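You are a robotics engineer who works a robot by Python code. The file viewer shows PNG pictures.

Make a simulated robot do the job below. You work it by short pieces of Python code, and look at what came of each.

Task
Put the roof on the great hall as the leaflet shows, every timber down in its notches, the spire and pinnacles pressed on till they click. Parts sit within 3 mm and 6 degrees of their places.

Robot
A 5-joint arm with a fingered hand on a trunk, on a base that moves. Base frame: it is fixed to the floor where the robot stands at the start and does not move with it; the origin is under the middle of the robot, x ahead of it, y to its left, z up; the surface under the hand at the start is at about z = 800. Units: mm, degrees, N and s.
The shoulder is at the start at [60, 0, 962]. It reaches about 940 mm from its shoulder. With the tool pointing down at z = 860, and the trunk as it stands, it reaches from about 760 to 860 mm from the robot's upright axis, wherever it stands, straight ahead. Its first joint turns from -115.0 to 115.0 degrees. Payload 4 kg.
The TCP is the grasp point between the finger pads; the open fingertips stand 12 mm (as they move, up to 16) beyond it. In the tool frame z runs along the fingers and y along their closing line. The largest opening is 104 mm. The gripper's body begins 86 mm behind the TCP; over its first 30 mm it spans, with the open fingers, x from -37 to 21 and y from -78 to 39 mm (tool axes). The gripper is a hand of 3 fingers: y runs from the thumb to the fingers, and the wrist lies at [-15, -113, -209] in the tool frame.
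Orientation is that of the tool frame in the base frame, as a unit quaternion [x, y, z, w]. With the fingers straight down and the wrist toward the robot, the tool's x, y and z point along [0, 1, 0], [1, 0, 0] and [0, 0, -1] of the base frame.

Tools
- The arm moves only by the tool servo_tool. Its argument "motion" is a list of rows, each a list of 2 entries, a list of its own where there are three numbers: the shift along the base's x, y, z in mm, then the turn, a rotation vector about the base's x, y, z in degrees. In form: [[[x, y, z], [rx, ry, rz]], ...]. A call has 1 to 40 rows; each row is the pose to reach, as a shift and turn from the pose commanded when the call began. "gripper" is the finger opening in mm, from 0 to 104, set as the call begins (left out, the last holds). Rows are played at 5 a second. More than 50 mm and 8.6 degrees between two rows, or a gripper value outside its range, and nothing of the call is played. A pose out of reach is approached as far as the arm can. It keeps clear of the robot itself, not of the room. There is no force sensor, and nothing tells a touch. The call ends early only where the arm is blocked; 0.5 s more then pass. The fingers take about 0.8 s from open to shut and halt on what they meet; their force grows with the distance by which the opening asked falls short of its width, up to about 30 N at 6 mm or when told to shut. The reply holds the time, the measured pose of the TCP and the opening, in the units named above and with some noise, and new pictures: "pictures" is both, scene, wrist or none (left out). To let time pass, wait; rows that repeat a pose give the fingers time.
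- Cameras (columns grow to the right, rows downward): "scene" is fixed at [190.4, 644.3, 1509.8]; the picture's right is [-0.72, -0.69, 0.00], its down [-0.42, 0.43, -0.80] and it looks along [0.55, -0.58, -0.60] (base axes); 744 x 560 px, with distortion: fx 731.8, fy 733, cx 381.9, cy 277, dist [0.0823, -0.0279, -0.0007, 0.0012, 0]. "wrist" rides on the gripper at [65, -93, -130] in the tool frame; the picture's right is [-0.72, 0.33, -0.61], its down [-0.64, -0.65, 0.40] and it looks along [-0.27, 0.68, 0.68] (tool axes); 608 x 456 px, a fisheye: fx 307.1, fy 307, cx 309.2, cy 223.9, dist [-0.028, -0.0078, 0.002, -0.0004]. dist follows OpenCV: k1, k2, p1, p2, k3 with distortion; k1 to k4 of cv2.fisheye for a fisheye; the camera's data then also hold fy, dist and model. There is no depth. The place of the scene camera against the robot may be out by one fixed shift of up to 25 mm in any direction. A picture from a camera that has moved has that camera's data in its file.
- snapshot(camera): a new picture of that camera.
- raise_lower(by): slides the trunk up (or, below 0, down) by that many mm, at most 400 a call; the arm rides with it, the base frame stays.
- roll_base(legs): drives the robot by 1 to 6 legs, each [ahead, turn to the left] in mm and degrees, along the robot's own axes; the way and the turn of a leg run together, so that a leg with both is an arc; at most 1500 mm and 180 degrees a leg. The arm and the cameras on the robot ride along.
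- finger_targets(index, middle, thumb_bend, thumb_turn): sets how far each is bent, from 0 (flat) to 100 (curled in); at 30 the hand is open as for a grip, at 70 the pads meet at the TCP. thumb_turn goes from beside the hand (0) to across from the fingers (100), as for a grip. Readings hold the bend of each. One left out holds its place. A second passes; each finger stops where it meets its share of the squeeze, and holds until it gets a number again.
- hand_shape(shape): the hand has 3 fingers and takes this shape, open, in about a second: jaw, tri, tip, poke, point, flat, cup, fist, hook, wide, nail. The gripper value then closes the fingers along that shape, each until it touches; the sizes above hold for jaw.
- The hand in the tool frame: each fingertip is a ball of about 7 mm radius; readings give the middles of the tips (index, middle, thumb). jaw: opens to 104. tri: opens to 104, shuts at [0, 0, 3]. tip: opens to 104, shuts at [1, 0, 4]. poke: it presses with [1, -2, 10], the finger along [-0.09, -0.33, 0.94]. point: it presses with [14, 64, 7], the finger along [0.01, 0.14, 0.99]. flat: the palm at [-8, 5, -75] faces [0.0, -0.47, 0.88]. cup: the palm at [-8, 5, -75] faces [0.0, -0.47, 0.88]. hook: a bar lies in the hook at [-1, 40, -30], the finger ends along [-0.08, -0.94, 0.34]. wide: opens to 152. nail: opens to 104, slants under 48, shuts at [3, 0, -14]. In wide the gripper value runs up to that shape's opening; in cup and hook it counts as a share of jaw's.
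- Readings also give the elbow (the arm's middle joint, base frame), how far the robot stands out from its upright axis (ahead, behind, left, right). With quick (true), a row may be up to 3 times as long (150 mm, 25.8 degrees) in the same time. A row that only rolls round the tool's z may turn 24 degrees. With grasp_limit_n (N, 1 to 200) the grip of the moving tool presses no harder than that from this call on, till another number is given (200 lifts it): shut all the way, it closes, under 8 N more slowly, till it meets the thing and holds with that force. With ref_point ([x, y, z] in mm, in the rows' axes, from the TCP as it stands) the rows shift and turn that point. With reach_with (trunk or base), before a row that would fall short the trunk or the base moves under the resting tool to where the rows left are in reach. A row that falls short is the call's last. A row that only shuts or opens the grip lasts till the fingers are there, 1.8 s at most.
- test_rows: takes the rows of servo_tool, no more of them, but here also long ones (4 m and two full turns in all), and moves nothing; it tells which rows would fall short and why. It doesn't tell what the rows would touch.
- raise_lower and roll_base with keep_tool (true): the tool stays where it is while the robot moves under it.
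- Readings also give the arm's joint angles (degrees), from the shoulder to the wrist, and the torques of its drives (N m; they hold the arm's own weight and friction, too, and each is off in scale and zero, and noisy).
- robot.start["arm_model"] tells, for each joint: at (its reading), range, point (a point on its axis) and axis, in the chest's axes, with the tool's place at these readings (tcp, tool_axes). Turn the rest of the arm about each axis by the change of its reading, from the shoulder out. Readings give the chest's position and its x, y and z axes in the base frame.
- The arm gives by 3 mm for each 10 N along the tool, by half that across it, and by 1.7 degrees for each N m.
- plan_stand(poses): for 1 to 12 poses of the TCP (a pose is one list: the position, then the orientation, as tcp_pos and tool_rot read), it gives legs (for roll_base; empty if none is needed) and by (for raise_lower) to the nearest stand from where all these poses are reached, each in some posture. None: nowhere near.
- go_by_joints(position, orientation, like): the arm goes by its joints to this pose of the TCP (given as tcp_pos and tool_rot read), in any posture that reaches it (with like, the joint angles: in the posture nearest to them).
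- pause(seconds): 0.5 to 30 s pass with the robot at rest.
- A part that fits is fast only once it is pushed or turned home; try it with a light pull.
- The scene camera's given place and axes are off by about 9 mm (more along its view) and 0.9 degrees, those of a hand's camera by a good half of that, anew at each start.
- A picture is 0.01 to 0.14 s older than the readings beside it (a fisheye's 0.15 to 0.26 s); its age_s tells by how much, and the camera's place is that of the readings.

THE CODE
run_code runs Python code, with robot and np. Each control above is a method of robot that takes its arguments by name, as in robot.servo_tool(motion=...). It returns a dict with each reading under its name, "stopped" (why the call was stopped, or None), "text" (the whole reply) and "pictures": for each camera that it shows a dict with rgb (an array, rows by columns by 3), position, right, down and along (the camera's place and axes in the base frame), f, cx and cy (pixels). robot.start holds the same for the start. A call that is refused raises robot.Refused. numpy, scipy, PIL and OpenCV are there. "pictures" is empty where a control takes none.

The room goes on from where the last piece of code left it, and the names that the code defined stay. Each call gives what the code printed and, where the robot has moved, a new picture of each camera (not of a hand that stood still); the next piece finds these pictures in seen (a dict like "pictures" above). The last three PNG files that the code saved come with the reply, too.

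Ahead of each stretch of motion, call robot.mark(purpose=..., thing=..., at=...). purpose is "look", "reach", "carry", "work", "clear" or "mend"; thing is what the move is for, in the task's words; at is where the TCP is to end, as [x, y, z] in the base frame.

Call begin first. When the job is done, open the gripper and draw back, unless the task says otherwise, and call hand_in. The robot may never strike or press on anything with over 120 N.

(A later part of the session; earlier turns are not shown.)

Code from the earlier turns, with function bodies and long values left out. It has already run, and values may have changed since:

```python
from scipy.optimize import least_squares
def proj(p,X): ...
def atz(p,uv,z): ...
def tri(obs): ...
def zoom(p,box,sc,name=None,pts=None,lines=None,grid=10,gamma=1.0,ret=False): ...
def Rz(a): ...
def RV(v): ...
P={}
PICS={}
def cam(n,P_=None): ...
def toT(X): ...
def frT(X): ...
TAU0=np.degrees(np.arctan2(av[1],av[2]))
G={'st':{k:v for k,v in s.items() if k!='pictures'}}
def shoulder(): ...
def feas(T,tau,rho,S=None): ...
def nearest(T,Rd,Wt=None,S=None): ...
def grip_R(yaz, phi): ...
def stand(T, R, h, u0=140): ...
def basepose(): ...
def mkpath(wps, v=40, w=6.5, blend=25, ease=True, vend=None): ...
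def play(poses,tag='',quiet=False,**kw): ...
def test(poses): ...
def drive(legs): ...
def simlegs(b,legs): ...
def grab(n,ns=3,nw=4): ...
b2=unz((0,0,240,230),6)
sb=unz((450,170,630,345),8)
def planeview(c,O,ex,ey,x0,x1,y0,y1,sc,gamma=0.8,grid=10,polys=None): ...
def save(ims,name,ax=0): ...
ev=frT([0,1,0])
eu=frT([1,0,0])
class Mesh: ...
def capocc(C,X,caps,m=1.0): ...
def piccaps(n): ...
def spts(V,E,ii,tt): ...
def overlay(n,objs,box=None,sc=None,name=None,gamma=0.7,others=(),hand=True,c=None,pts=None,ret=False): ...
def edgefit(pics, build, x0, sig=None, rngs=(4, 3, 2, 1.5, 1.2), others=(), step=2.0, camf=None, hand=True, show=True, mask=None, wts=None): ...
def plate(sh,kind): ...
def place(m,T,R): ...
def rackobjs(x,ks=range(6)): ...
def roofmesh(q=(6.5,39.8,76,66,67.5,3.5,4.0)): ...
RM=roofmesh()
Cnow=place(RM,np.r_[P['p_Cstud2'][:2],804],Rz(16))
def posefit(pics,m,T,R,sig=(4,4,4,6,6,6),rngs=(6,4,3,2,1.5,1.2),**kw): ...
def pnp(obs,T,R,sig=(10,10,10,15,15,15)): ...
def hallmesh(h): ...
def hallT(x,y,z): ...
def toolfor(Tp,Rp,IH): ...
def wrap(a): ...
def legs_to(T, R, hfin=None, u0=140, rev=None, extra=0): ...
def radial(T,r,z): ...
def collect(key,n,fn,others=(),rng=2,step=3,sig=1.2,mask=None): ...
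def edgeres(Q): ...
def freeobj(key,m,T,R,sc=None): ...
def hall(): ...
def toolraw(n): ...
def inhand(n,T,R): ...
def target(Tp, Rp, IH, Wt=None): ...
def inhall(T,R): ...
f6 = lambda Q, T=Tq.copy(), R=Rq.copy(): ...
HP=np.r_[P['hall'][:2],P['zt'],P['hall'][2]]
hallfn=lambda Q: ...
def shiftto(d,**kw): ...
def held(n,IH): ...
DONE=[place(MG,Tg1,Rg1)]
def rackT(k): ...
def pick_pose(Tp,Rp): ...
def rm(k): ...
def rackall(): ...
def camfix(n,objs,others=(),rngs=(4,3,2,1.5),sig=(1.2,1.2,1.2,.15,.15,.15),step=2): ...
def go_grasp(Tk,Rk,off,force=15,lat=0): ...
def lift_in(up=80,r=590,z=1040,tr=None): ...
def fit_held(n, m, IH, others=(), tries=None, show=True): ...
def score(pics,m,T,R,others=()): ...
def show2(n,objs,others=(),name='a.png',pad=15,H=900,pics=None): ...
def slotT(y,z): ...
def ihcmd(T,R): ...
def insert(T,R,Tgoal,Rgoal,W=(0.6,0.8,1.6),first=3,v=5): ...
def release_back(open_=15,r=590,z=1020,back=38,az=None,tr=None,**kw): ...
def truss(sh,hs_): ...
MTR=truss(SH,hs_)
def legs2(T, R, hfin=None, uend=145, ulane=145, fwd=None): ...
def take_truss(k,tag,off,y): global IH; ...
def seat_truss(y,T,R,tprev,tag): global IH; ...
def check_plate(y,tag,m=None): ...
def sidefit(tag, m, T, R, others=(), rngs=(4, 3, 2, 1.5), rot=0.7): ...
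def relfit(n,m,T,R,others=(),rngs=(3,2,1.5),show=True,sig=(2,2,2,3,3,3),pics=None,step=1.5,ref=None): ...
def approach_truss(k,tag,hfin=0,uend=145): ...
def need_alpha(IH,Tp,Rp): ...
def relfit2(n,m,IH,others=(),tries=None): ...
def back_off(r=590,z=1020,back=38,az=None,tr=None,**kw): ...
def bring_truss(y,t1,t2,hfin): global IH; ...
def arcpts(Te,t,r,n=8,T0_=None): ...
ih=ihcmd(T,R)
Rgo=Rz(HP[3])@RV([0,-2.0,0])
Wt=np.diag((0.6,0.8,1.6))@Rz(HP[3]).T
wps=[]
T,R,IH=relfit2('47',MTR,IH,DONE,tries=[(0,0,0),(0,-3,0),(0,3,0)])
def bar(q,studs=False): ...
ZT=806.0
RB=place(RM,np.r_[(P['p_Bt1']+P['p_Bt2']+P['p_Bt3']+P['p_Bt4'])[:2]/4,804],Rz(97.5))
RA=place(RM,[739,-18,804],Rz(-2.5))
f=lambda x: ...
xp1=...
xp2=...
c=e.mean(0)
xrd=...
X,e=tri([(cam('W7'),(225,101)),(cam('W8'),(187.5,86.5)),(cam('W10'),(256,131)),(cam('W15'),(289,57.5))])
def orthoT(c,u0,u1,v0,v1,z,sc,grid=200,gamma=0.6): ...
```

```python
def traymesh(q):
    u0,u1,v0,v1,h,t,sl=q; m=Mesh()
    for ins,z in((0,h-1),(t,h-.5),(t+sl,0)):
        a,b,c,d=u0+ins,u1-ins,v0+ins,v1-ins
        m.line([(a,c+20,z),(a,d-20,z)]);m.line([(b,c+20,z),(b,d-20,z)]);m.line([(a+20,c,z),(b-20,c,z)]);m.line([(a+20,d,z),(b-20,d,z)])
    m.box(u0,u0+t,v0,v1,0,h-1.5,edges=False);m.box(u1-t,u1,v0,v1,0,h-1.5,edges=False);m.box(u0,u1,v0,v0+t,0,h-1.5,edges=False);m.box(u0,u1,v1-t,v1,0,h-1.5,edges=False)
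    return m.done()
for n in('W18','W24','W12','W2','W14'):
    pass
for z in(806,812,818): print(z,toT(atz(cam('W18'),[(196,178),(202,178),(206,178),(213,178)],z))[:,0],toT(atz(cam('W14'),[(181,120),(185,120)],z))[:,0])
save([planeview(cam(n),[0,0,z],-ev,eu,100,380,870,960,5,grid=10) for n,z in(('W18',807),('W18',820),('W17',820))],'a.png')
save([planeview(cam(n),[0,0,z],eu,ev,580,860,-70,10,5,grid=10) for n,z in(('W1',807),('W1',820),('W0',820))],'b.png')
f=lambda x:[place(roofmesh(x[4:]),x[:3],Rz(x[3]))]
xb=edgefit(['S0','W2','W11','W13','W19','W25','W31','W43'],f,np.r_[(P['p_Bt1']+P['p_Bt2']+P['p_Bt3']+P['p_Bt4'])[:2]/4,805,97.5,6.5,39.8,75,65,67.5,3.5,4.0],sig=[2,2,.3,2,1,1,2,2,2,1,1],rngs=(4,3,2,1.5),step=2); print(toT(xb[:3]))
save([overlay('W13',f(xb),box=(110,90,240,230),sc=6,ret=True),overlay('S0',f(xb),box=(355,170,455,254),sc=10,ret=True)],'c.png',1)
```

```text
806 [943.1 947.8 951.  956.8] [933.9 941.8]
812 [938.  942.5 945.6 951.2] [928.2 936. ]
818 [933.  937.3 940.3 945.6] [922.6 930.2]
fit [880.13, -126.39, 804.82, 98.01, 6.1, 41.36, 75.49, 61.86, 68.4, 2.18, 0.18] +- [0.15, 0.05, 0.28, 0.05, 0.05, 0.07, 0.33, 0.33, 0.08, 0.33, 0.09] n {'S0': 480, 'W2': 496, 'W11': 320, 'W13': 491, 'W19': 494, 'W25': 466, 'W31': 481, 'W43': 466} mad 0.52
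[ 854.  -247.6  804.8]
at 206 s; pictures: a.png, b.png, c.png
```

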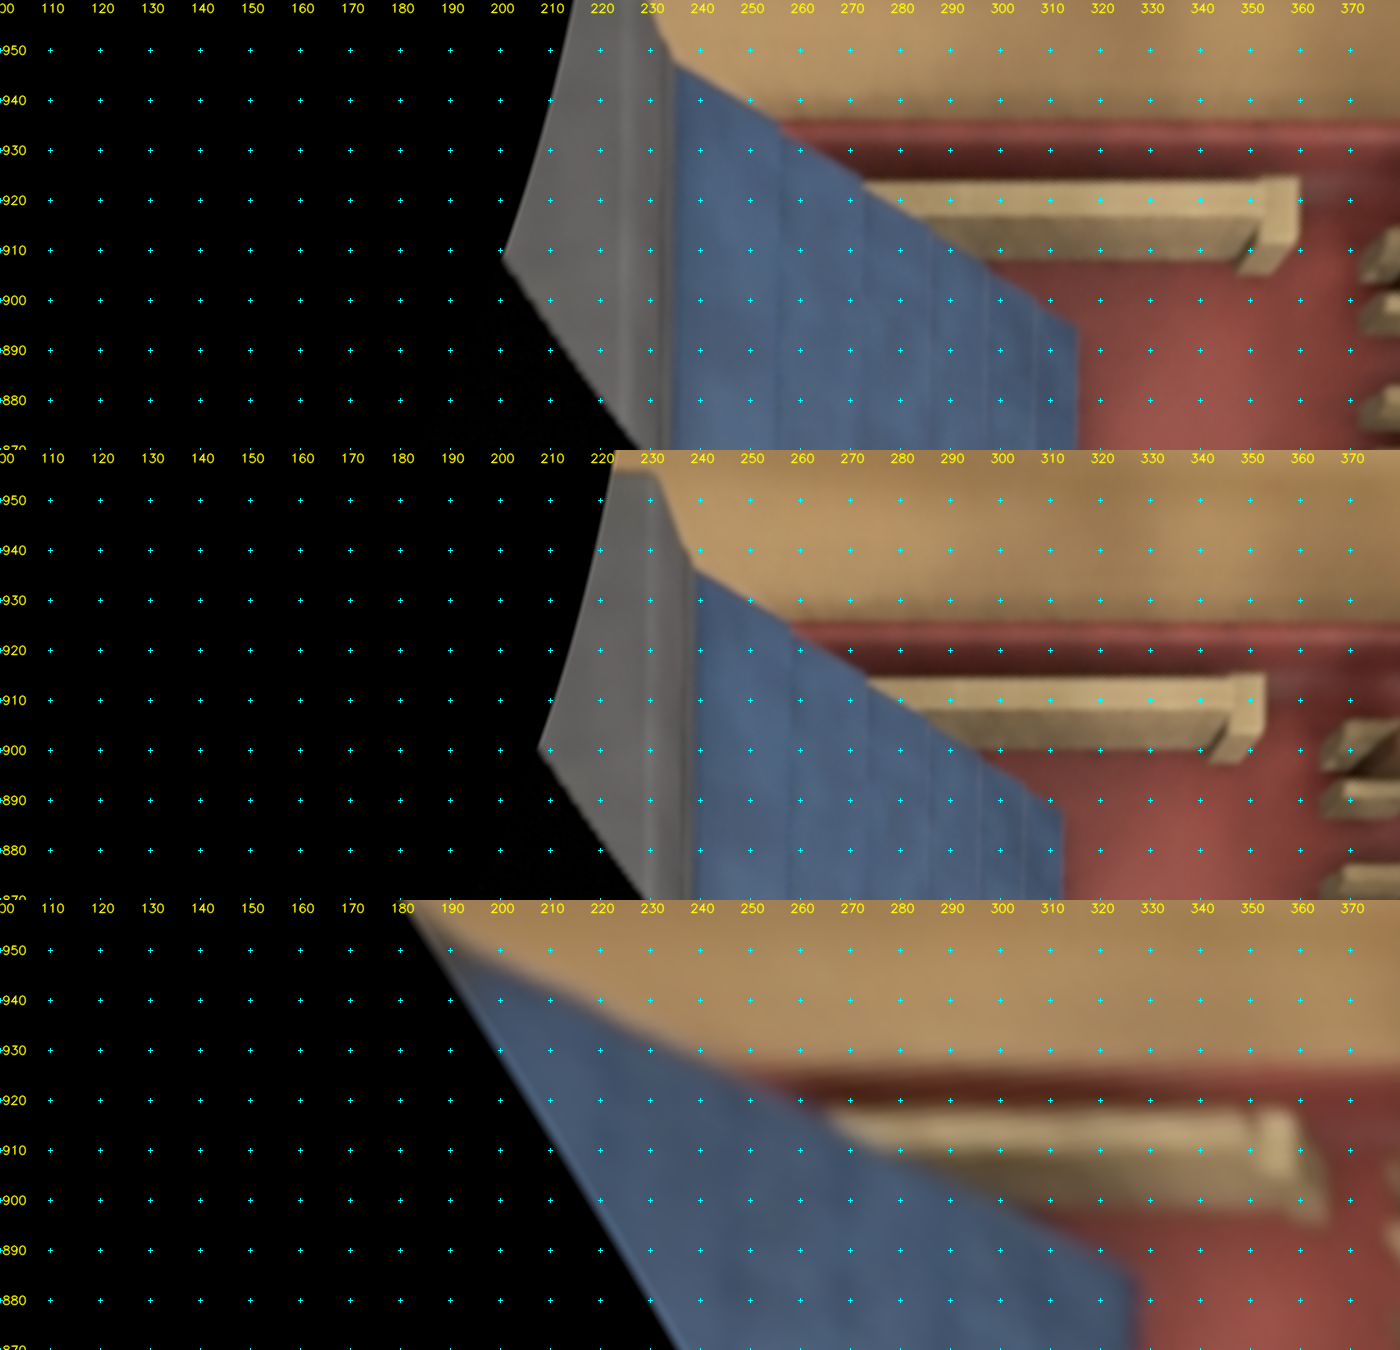

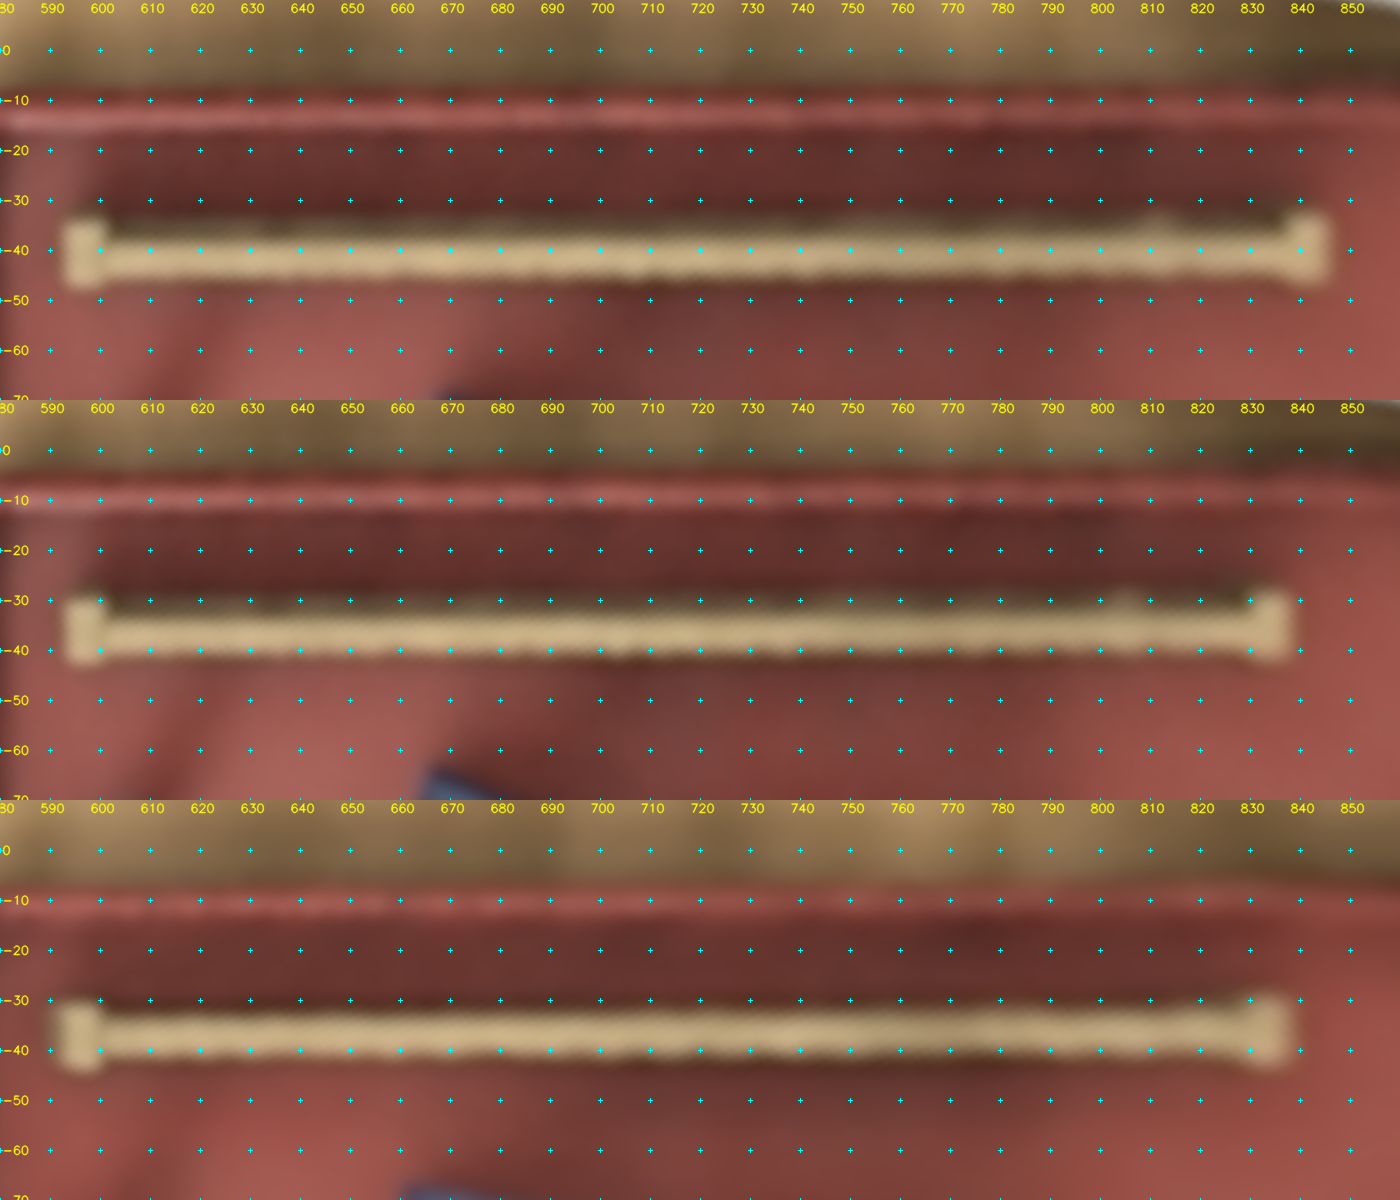

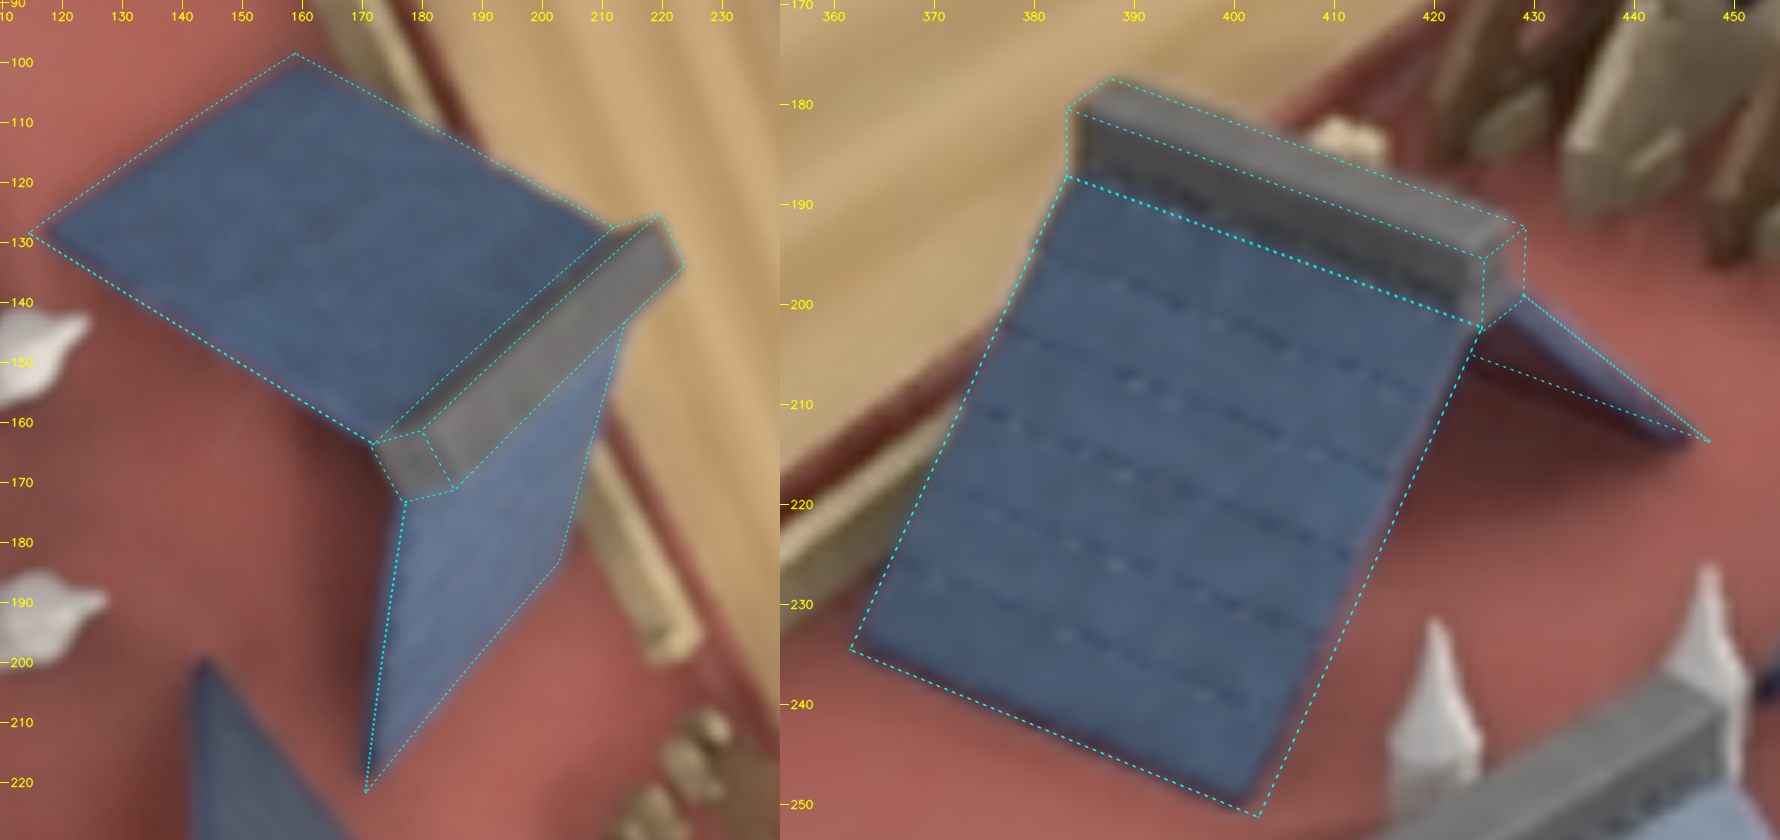

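```python
import inspect
import json
print(json.dumps(robot.start['arm_model'],default=str))
for k in ['joint angles','trunk travel left (down, up)','chest position','chest axes','stands out','fingertips','finger_gap']: print(k,G['st'][k])
print(robot.start['chest position'],robot.start['joint angles'],robot.start['trunk travel left (down, up)'])
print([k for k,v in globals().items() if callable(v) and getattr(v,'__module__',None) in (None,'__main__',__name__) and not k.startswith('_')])
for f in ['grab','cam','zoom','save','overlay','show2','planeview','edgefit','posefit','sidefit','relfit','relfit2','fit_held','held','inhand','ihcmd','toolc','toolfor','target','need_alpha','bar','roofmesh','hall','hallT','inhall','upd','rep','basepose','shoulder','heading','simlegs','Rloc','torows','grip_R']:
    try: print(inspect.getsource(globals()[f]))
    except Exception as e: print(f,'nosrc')
```

```text
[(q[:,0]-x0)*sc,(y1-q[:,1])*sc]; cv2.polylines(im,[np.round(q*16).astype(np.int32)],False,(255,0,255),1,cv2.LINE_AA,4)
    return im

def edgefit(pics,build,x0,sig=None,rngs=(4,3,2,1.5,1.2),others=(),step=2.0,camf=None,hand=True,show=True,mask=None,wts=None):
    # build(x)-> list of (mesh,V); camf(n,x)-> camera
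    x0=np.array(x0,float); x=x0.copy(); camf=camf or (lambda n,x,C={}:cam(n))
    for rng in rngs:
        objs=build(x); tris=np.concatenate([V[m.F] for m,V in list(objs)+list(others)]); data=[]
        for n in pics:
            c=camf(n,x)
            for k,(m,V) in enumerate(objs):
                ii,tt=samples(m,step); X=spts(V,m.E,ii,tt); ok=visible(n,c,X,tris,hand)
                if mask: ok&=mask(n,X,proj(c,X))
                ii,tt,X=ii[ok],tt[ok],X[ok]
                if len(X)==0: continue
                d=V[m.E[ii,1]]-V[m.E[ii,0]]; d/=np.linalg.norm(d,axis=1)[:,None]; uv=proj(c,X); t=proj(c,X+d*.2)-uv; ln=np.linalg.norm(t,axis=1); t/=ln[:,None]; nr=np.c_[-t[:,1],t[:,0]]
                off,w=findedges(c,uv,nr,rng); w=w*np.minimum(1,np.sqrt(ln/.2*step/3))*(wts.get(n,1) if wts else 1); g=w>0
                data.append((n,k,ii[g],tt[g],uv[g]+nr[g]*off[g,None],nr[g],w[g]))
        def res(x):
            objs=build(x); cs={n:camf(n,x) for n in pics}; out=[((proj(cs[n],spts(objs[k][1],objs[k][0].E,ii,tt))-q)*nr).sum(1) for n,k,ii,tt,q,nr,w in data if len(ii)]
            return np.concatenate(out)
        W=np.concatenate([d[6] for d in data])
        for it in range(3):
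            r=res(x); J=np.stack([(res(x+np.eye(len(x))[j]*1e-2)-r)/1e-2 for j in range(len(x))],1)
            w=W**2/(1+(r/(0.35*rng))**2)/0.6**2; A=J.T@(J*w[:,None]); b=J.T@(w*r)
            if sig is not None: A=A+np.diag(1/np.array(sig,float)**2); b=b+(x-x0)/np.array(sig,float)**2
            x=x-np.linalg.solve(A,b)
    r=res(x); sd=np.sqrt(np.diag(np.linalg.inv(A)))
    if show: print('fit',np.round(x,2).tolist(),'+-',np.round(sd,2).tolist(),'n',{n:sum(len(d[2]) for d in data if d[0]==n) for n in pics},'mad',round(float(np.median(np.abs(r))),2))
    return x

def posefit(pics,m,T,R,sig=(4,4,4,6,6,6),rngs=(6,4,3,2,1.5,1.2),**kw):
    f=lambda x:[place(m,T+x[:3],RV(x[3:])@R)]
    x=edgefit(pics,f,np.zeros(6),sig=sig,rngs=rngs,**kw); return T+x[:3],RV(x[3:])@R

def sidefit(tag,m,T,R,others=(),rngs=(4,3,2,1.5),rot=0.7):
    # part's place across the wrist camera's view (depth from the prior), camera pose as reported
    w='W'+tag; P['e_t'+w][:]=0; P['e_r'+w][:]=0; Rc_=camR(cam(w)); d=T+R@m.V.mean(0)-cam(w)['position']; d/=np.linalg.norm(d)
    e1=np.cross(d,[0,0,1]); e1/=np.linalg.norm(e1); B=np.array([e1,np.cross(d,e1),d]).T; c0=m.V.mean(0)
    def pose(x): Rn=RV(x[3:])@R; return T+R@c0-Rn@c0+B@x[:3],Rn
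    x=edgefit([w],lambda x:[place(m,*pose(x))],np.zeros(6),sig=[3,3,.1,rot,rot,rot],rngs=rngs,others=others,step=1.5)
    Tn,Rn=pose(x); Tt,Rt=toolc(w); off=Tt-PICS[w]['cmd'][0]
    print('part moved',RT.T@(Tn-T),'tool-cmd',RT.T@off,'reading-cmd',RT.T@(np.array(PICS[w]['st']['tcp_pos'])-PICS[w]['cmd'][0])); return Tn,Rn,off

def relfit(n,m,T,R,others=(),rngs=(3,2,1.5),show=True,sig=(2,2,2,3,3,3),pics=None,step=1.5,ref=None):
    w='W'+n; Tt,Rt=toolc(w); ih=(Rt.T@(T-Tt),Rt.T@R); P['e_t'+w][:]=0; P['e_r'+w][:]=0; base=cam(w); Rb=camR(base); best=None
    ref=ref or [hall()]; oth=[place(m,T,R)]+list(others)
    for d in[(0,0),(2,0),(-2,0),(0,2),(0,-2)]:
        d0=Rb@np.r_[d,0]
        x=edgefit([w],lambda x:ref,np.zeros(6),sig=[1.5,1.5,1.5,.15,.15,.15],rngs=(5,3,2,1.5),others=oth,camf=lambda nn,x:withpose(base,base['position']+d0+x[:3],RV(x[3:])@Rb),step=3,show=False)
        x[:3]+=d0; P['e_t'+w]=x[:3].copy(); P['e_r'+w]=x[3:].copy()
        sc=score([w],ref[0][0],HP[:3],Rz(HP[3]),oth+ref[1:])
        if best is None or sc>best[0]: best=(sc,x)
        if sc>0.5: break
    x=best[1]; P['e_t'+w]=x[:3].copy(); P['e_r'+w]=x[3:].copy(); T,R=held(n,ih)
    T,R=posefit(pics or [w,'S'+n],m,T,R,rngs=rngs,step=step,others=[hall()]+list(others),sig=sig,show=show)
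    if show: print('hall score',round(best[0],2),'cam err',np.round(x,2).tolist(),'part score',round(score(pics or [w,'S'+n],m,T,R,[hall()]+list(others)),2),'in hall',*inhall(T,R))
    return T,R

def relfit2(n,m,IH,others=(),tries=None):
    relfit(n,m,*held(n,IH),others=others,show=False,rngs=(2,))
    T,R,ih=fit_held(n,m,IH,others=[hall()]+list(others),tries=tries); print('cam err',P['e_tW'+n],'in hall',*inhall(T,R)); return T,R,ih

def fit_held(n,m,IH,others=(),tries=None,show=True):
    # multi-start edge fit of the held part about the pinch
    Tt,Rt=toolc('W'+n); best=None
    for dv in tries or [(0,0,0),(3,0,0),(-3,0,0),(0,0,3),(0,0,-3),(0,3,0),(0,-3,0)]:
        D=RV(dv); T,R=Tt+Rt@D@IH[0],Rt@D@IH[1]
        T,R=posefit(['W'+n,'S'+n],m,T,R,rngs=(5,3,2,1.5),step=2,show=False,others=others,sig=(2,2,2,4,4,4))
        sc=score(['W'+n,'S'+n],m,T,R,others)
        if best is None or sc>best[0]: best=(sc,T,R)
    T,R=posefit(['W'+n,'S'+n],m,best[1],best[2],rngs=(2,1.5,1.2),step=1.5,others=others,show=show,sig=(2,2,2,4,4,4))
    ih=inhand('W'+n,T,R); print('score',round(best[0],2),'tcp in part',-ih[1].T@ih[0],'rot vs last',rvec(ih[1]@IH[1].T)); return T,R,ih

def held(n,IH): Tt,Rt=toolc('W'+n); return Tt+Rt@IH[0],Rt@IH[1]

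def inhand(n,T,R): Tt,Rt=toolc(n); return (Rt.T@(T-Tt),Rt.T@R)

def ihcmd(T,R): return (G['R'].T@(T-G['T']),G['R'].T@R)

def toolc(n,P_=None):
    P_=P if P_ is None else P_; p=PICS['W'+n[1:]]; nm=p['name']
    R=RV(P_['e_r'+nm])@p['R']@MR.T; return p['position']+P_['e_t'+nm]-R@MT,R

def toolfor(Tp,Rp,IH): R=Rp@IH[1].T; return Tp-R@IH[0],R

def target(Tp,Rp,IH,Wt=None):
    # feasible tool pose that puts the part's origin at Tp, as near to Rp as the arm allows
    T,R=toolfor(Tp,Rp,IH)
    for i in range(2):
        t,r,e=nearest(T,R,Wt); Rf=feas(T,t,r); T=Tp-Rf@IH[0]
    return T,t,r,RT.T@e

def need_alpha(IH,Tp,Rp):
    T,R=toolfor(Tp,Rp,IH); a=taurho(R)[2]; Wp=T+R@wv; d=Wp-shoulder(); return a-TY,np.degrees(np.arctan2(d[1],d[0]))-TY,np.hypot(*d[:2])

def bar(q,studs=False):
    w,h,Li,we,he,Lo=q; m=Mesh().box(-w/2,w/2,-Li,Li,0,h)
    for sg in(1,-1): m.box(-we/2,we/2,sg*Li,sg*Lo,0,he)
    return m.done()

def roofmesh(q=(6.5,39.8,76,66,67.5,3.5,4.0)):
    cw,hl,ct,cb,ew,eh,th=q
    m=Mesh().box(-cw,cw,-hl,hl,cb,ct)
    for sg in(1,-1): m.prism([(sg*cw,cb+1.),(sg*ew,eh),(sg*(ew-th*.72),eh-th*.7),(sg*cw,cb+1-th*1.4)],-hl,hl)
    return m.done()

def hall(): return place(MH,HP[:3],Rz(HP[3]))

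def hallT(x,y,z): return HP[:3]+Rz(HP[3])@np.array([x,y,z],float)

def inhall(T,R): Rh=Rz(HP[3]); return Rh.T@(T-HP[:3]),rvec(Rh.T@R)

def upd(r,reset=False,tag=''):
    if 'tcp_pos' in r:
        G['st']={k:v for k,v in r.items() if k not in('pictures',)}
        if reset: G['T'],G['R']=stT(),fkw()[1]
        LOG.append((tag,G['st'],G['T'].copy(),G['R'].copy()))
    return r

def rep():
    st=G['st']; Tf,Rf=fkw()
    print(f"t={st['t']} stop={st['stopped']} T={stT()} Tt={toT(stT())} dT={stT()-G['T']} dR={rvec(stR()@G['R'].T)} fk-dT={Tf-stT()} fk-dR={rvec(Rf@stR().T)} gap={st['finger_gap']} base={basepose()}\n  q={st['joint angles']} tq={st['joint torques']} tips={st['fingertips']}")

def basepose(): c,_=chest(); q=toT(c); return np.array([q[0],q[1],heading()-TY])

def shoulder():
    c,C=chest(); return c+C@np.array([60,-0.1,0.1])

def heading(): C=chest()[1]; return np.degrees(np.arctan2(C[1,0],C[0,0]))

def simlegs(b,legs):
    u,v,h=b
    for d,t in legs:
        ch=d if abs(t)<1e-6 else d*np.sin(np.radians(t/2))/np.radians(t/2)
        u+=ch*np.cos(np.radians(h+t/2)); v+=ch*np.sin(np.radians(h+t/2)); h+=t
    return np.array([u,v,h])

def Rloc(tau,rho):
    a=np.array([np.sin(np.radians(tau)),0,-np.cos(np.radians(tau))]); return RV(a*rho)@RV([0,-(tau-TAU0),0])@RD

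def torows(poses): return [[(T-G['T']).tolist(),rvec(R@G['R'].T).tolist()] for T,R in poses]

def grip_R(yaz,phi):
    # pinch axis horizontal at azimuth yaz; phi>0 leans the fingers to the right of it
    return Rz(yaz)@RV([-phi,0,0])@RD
at 206 s; pictures: none, as the robot has not moved
```

```python
print(json.dumps(robot.start['arm_model'],default=str))
for k in ['joint angles','trunk travel left (down, up)','chest position','chest axes','stands out','fingertips','finger_gap']: print(k,G['st'][k])
print(robot.start['chest position'],robot.start['joint angles'],robot.start['trunk travel left (down, up)'])
print(list(PICS.keys()))
```

```text
{"at": [1.1, -2.85, 0.0, 96.51, 0.0, 49.35, -0.9], "range": [[-112.0, 112.0], [-18.0, 155.0], [0.0, 0.0], [2.0, 147.0], [0.0, 0.0], [-115.0, 115.0], [-172.0, 172.0]], "point": [[60.0, -0.1, -99.9], [60.0, -0.1, 0.1], [54.9, 0.0, 101.7], [80.4, -0.5, 340.9], [196.0, -2.7, 370.9], [436.7, -7.3, 355.6], [478.8, -8.1, 299.6]], "axis": [[0.0, 0.0001, -1.0], [0.0191, 0.9998, 0.0001], [0.0, 0.0, 0.0], [0.0191, 0.9998, 0.0001], [0.0, 0.0, 0.0], [0.0191, 0.9998, 0.0001], [0.6016, -0.0115, -0.7987]], "slides": [false, false, false, false, false, false, false], "tcp": [550.2, 5.1, 146.2], "tool_axes": [[0.0066, 0.9999, -0.0093], [1.0, -0.0066, -0.0002], [-0.0002, -0.0093, -1.0]]}
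joint angles [-1.7, 53.3, 0.0, 60.9, 0.0, 17.0, -47.2]
trunk travel left (down, up) [-555.0, 435.0]
chest position [228.7, -562.3, 1041.2]
chest axes [[0.419, 0.908, 0.0], [-0.908, 0.419, 0.0001], [0.0001, 0.0, 1.0]]
stands out [886.0, 286.0, 326.0, 326.0]
fingertips [[6.4, 6.0, 2.9], [-11.1, 5.3, 3.9], [-0.1, -6.9, 2.2]]
finger_gap 0.3
[-0.3, 0.3, 960.6] [1.1, -2.9, 0.0, 96.5, 0.0, 49.4, -0.9] [-475.0, 515.0]
['S0', 'W0', 'W1', 'S1', 'W2', 'S2', 'W3', 'S3', 'W4', 'W5', 'S5', 'W6', 'S6', 'W7', 'S7', 'W8', 'S8', 'W9', 'S9', 'W10', 'S10', 'W11', 'S11', 'W12', 'S12', 'W13', 'S13', 'W14', 'S14', 'W15', 'S15', 'W16', 'S16', 'W17', 'S17', 'W18', 'S18', 'W19', 'S19', 'W20', 'S20', 'W21', 'S21', 'W22', 'S22', 'W23', 'S23', 'W24', 'S24', 'W25', 'S25', 'W26', 'S26', 'W27', 'S27', 'W28', 'S28', 'W29', 'S29', 'W30', 'S30', 'W31', 'S31', 'W32', 'S32', 'W33', 'S33', 'W34', 'S34', 'W35', 'S35', 'W36', 'S36', 'W37', 'S37', 'W38', 'S38', 'W39', 'S39', 'W40', 'S40', 'W41', 'S41', 'W42', 'S42', 'W43', 'S43', 'W44', 'S44', 'W45', 'S45', 'W46', 'S46', 'W47', 'S47']
at 206 s; pictures: none, as the robot has not moved
```

```python
G['thing']='truss'
release_back(tr=(TAU0,0)); grab('48'); check_plate(-67.5,'48')
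c=cam('S48'); uv=proj(c,np.array([hallT(0,0,0)]))[0].astype(int)
zoom(c,(uv[0]-110,uv[1]-90,uv[0]+110,uv[1]+90),5.5,'a.png',gamma=0.8)
def fromb(bp):
    # transform that carries a pose meant for the stand bp (table frame) to the present stand
    b=basepose(); return (lambda T,R:(Rz(b[2]-bp[2])@(np.array(T)-frT([bp[0],bp[1],0]))+frT([b[0],b[1],0]),Rz(b[2]-bp[2])@R))
from scipy.spatial.transform import Rotation as Rot_
def reach(bp,Tt,tau=None,rho=0):
    S=frT([bp[0]+60*np.cos(np.radians(bp[2])),bp[1]+60*np.sin(np.radians(bp[2])),1000]); T=frT(Tt); R=feas(T,TAU0 if tau is None else tau,rho,S); T2,R2=fromb(bp)(T,R)
    return robot.plan_stand(poses=[T2.tolist()+Rot_.from_matrix(R2).as_quat().tolist()])
for bp,Tt in [((145,-199,90),(910,-139,819)),((145,-199,90),(905,-139,860)),((145,225,90),(588,285,910)),((145,225,90),(588,285,990)),((145,133,90),(648,193,910)),((145,133,90),(618,193,960)),((145,-433,90),(608,-373,816))]:
    r=reach(bp,Tt); print(bp,Tt,r['text'])
```

```text
t=210.2 stop=None T=[ 494.6   29.9 1021.1] Tt=[ 493.9  -39.2 1021.1] dT=[-0.7 -0.6  1.1] dR=[ 0.1  0.1 -0.2] fk-dT=[1.1 1.2 0.1] fk-dR=[ 0.  -0.  -0.1] gap=16.4 base=[ 148.  -588.5   57.2]
  q=[0.9, 18.2, 0.0, 97.8, 0.0, 26.9, 0.2] tq=[0.22, -17.54, -0.25, -10.4, 0.02, -0.65, -0.05] tips=[[5.6, 14.8, 4.1], [-11.2, 14.7, 4.2], [-0.2, -15.2, 1.6]]
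fit [-0.73, -0.24, 0.23, -0.18, -0.09, -0.45] +- [0.46, 0.41, 0.59, 0.3, 0.34, 0.3] n {'S48': 536} mad 0.33
seated [ -0.5 -67.6  -9. ] [-0.2 -0.1 -0.5]
(145, -199, 90) (910, -139, 819) legs: [[0.0, -90.0], [75.0, 0.0], [0.0, 75.0]]
by: 0.0
(145, -199, 90) (905, -139, 860) legs: [[0.0, -90.0], [75.0, 0.0], [0.0, 75.0]]
by: 0.0
(145, 225, 90) (588, 285, 910) legs: []
by: 0.0
(145, 225, 90) (588, 285, 990) legs: []
by: 0.0
(145, 133, 90) (648, 193, 910) legs: []
by: 0.0
(145, 133, 90) (618, 193, 960) legs: []
by: 0.0
(145, -433, 90) (608, -373, 816) legs: []
by: 0.0
at 210 s; pictures: scene, wrist, a.png
```

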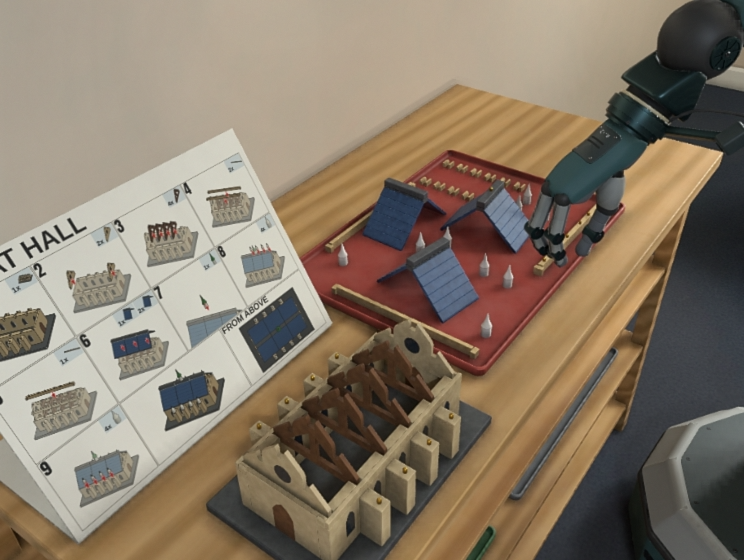

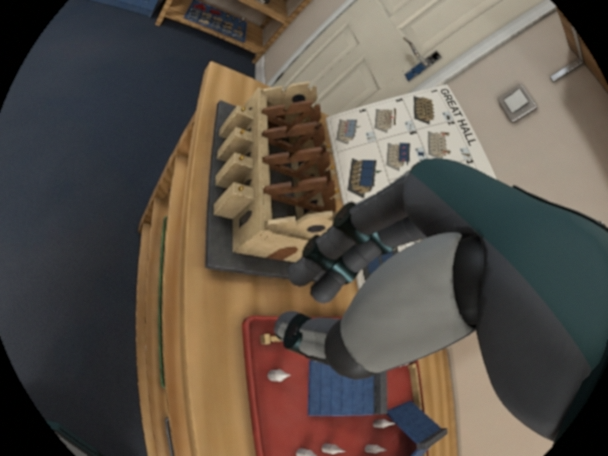

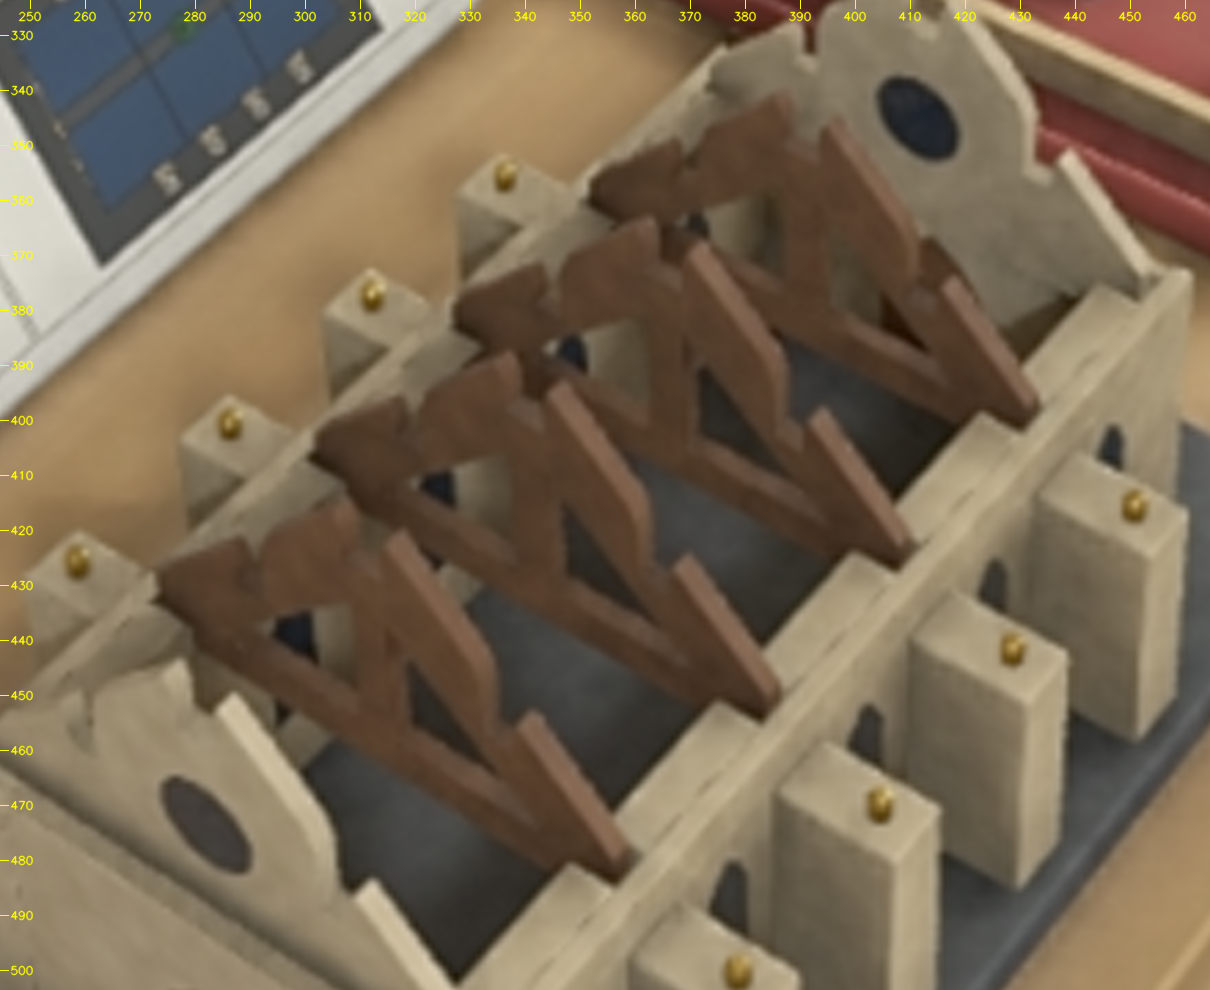

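```python
print(xp1,xp2,xrd,RB,RA,Cnow)
mp=bar(xp2[4:]); Tp2,Rp2=xp2[:3],Rz(xp2[3]); print(toT(Tp2))
X=frT([910,-140,815])
out=[]
for n in PICS:
    if n[0]!='W': continue
    c=cam(n); d=X-c['position']; 
    if d@c['along']<0: continue
    uv=proj(c,X[None])[0]
    if 0<uv[0]<608 and 0<uv[1]<456 and not capocc(c['position'],X[None],piccaps(n))[0]: out.append((round(np.linalg.norm(d)),n,uv.round().tolist(),toT(c['position']).round().tolist()))
for o in sorted(out)[:10]: print(o)
c=cam('S48'); uv=proj(c,X[None])[0].astype(int)
zoom(c,(uv[0]-50,uv[1]-75,uv[0]+110,uv[1]+45),8,'a.png',gamma=0.8)
```

```text
[714.7  63.  806.7  98.2   6.7  12.8 115.8  12.2   9.9 123.1] [ 933.6 -102.9  808.4    8.3    6.4   12.9  114.6   12.4    9.7  122.1] [ 654.6 -284.6  808.2    7.3    8.7   13.8  116.6   14.1   13.4  122.7] (<Mesh object at 0x7fd98494d160>, array([[ 921.3, -128. ,  870. ],
       [ 919.6, -115.1,  870. ],
       [ 919.6, -115.1,  880. ],
       [ 921.3, -128. ,  880. ],
       [ 842.4, -138.4,  870. ],
       [ 840.7, -125.5,  870. ],
       [ 840.7, -125.5,  880. ],
       [ 842.4, -138.4,  880. ],
       [ 919.6, -115.1,  871. ],
       [ 911.7,  -54.6,  807.5],
       [ 912. ,  -57.5,  804.7],
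       [ 919.6, -115.1,  865.4],
       [ 840.7, -125.5,  871. ],
       [ 832.7,  -65. ,  807.5],
       [ 833.1,  -67.9,  804.7],
       [ 840.7, -125.5,  865.4],
       [ 921.3, -128. ,  871. ],
       [ 929.3, -188.5,  807.5],
       [ 928.9, -185.6,  804.7],
       [ 921.3, -128. ,  865.4],
       [ 842.4, -138.4,  871. ],
       [ 850.4, -198.9,  807.5],
       [ 850. , -196. ,  804.7],
       [ 842.4, -138.4,  865.4]])) (<Mesh object at 0x7fd98494d160>, array([[730.8, -57.5, 870. ],
       [743.8, -58. , 870. ],
       [743.8, -58. , 880. ],
       [730.8, -57.5, 880. ],
       [734.2,  22. , 870. ],
       [747.2,  21.5, 870. ],
       [747.2,  21.5, 880. ],
       [734.2,  22. , 880. ],
       [743.8, -58. , 871. ],
       [804.7, -60.7, 807.5],
       [801.8, -60.6, 804.7],
       [743.8, -58. , 865.4],
       [747.2,  21.5, 871. ],
       [808.2,  18.8, 807.5],
       [805.3,  18.9, 804.7],
       [747.2,  21.5, 865.4],
       [730.8, -57.5, 871. ],
       [669.8, -54.8, 807.5],
       [672.7, -54.9, 804.7],
       [730.8, -57.5, 865.4],
       [734.2,  22. , 871. ],
       [673.3,  24.7, 807.5],
       [676.2,  24.6, 804.7],
       [734.2,  22. , 865.4]])) (<Mesh object at 0x7fd98494d160>, array([[ 773.7, -246.1,  870. ],
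       [ 786.2, -242.5,  870. ],
       [ 786.2, -242.5,  880. ],
       [ 773.7, -246.1,  880. ],
       [ 751.8, -169.6,  870. ],
       [ 764.3, -166. ,  870. ],
       [ 764.3, -166. ,  880. ],
       [ 751.8, -169.6,  880. ],
       [ 786.2, -242.5,  871. ],
       [ 844.9, -225.7,  807.5],
       [ 842.1, -226.5,  804.7],
       [ 786.2, -242.5,  865.4],
       [ 764.3, -166. ,  871. ],
       [ 822.9, -149.2,  807.5],
       [ 820.2, -150. ,  804.7],
       [ 764.3, -166. ,  865.4],
       [ 773.7, -246.1,  871. ],
       [ 715.1, -262.9,  807.5],
       [ 717.9, -262.1,  804.7],
       [ 773.7, -246.1,  865.4],
       [ 751.8, -169.6,  871. ],
       [ 693.2, -186.4,  807.5],
       [ 695.9, -185.6,  804.7],
       [ 751.8, -169.6,  865.4]]))
[ 910.2 -231.8  808.4]
(368, 'W2', [132.0, 40.0], [672.0, -226.0, 1081.0])
(401, 'W19', [138.0, 69.0], [638.0, -169.0, 1108.0])
(417, 'W11', [180.0, 40.0], [602.0, -179.0, 1093.0])
(419, 'W13', [158.0, 67.0], [611.0, -161.0, 1108.0])
(425, 'W25', [158.0, 58.0], [602.0, -174.0, 1106.0])
(435, 'W23', [218.0, 94.0], [627.0, -320.0, 1092.0])
(436, 'W31', [156.0, 39.0], [591.0, -200.0, 1106.0])
(445, 'W43', [152.0, 23.0], [585.0, -224.0, 1106.0])
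(456, 'W20', [223.0, 292.0], [561.0, -168.0, 1107.0])
(574, 'W1', [324.0, 306.0], [601.0, 108.0, 1230.0])
at 210 s; pictures: a.png
```

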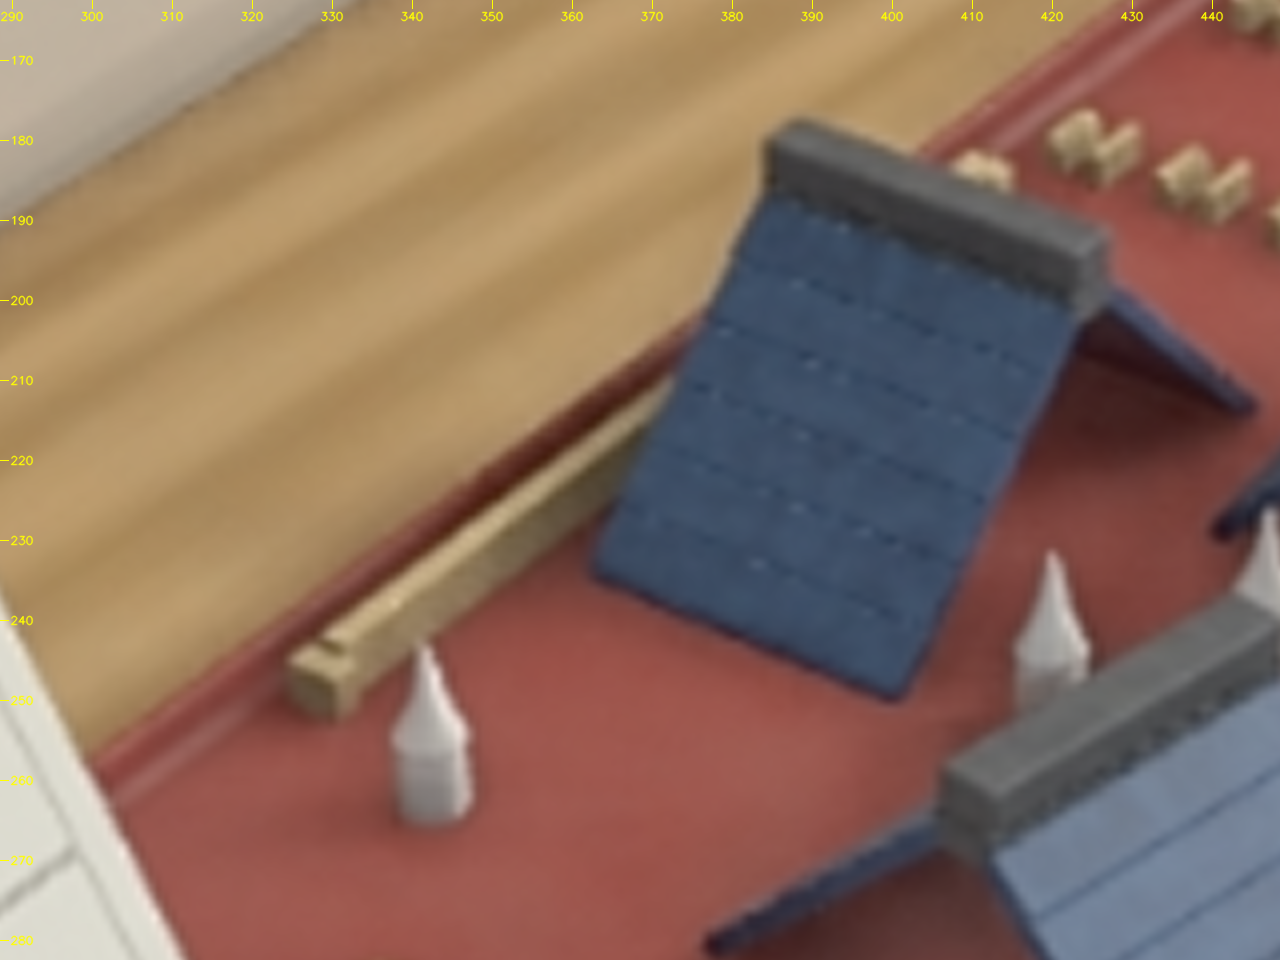

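```python
Tg=Tp2+Rp2@np.array([0,92.5,0]); Tg[2]=819; Rg=grip_R(8.3,0)
st_=stand(Tg,Rg,90,158); print(st_)
def golane(vgoal,ugoal,hfin=90):
    b=basepose()
    def mk(x): return [[x[0],hfin-b[2]],[x[1],0]]
    o=least_squares(lambda x:simlegs(b,mk(x))[:2]-[ugoal,vgoal],[10,100.]); return mk(o.x)
L=golane(st_[0][1],158); print(L)
G['thing']='purlin'
robot.mark(purpose='reach',thing='purlin',at=Tg.tolist())
drive(L)
print(stand(Tg,Rg,basepose()[2],basepose()[0]))
Th=frT([897,toT(Tg)[1],858])
t,r,e=nearest(Th,Rg); print(t,r,e)
S=shoulder()
mid=radial(Th,640,985)
wps=arcpts(mid,TAU0,0)+[(Th+[0,0,50]-eu*25,t,r),(Th,t,r)]
ps=mkpath(wps,v=44,blend=50); print(len(ps)); test(ps)
```

```text
(array([ 158. , -218.3,   90. ]), np.float64(638.3268082681054), np.float64(0.3000000000000006))
[[np.float64(35.82258602699166), np.float64(32.765936246083)], [np.float64(336.31091183907444), 0]]
t=214.0 stop=None T=[  85.9  446.1 1022.6] Tt=[ 147.1  429.8 1022.6] dT=[0. 0. 0.] dR=[-0. -0.  0.] fk-dT=[ 0.6  0.4 -0.8] fk-dR=[ 0.  0. -0.] gap=16.8 base=[ 157.3 -220.7   90.3]
  q=[0.9, 18.2, 0.0, 97.7, 0.0, 27.0, 0.0] tq=[0.58, -17.05, -0.5, -10.16, 0.02, -0.83, 0.0] tips=[[5.6, 14.8, 4.1], [-11.2, 14.7, 4.2], [-0.2, -15.2, 1.6]]
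(array([ 157.3, -218.3,   90.3]), np.float64(639.3579077243012), np.float64(0.3000000000000006))
36.996941948638224 0.15108456687483404 [0.1 0.  0.1]
27
every row is in reach
fingertips at the last pose, as now bent (base frame): [[921.0, -4.0, 853.0], [924.0, -21.0, 853.0], [891.0, -15.0, 855.0]]
at 214 s; pictures: scene, wrist
```

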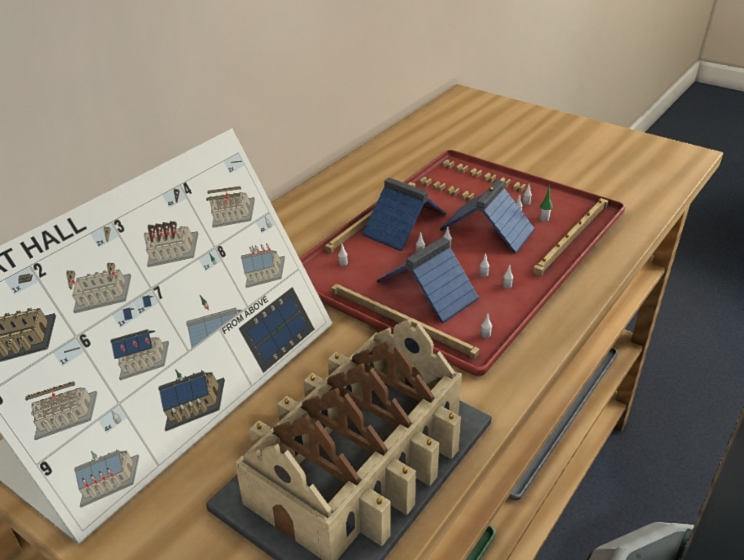

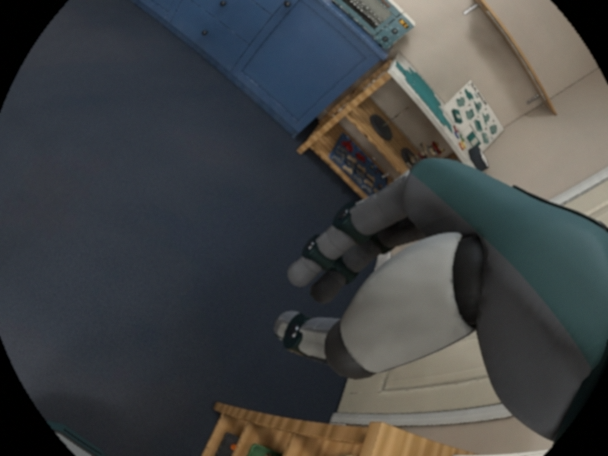

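```python
grab('49',ns=5,nw=0)
robot.mark(purpose='reach',thing='purlin',at=Th.tolist())
play(ps,gripper=22); grab('50',ns=4,nw=6)
c=cam('W50'); zoom(c,(150,200,450,440),4.2,'a.png',gamma=0.75)
```

```text
t=219.8 stop=None T=[908.3 -11.6 856.4] Tt=[ 897.8 -137.9  856.4] dT=[ 0.6  1.5 -1.6] dR=[ 0.1  0.2 -0.1] fk-dT=[-1.6  0.  -0.5] fk-dR=[-0.   0.1 -0. ] gap=18.6 base=[ 156.4 -219.6   90.3]
  q=[89.8, 55.0, 0.0, 64.1, 0.0, 24.1, 0.3] tq=[0.66, -25.68, -0.37, -10.07, 0.04, -0.78, -0.02] tips=[[6.4, 18.4, 4.2], [-10.5, 18.2, 3.9], [-1.2, -17.9, 3.1]]
at 220 s; pictures: scene, wrist, a.png
```

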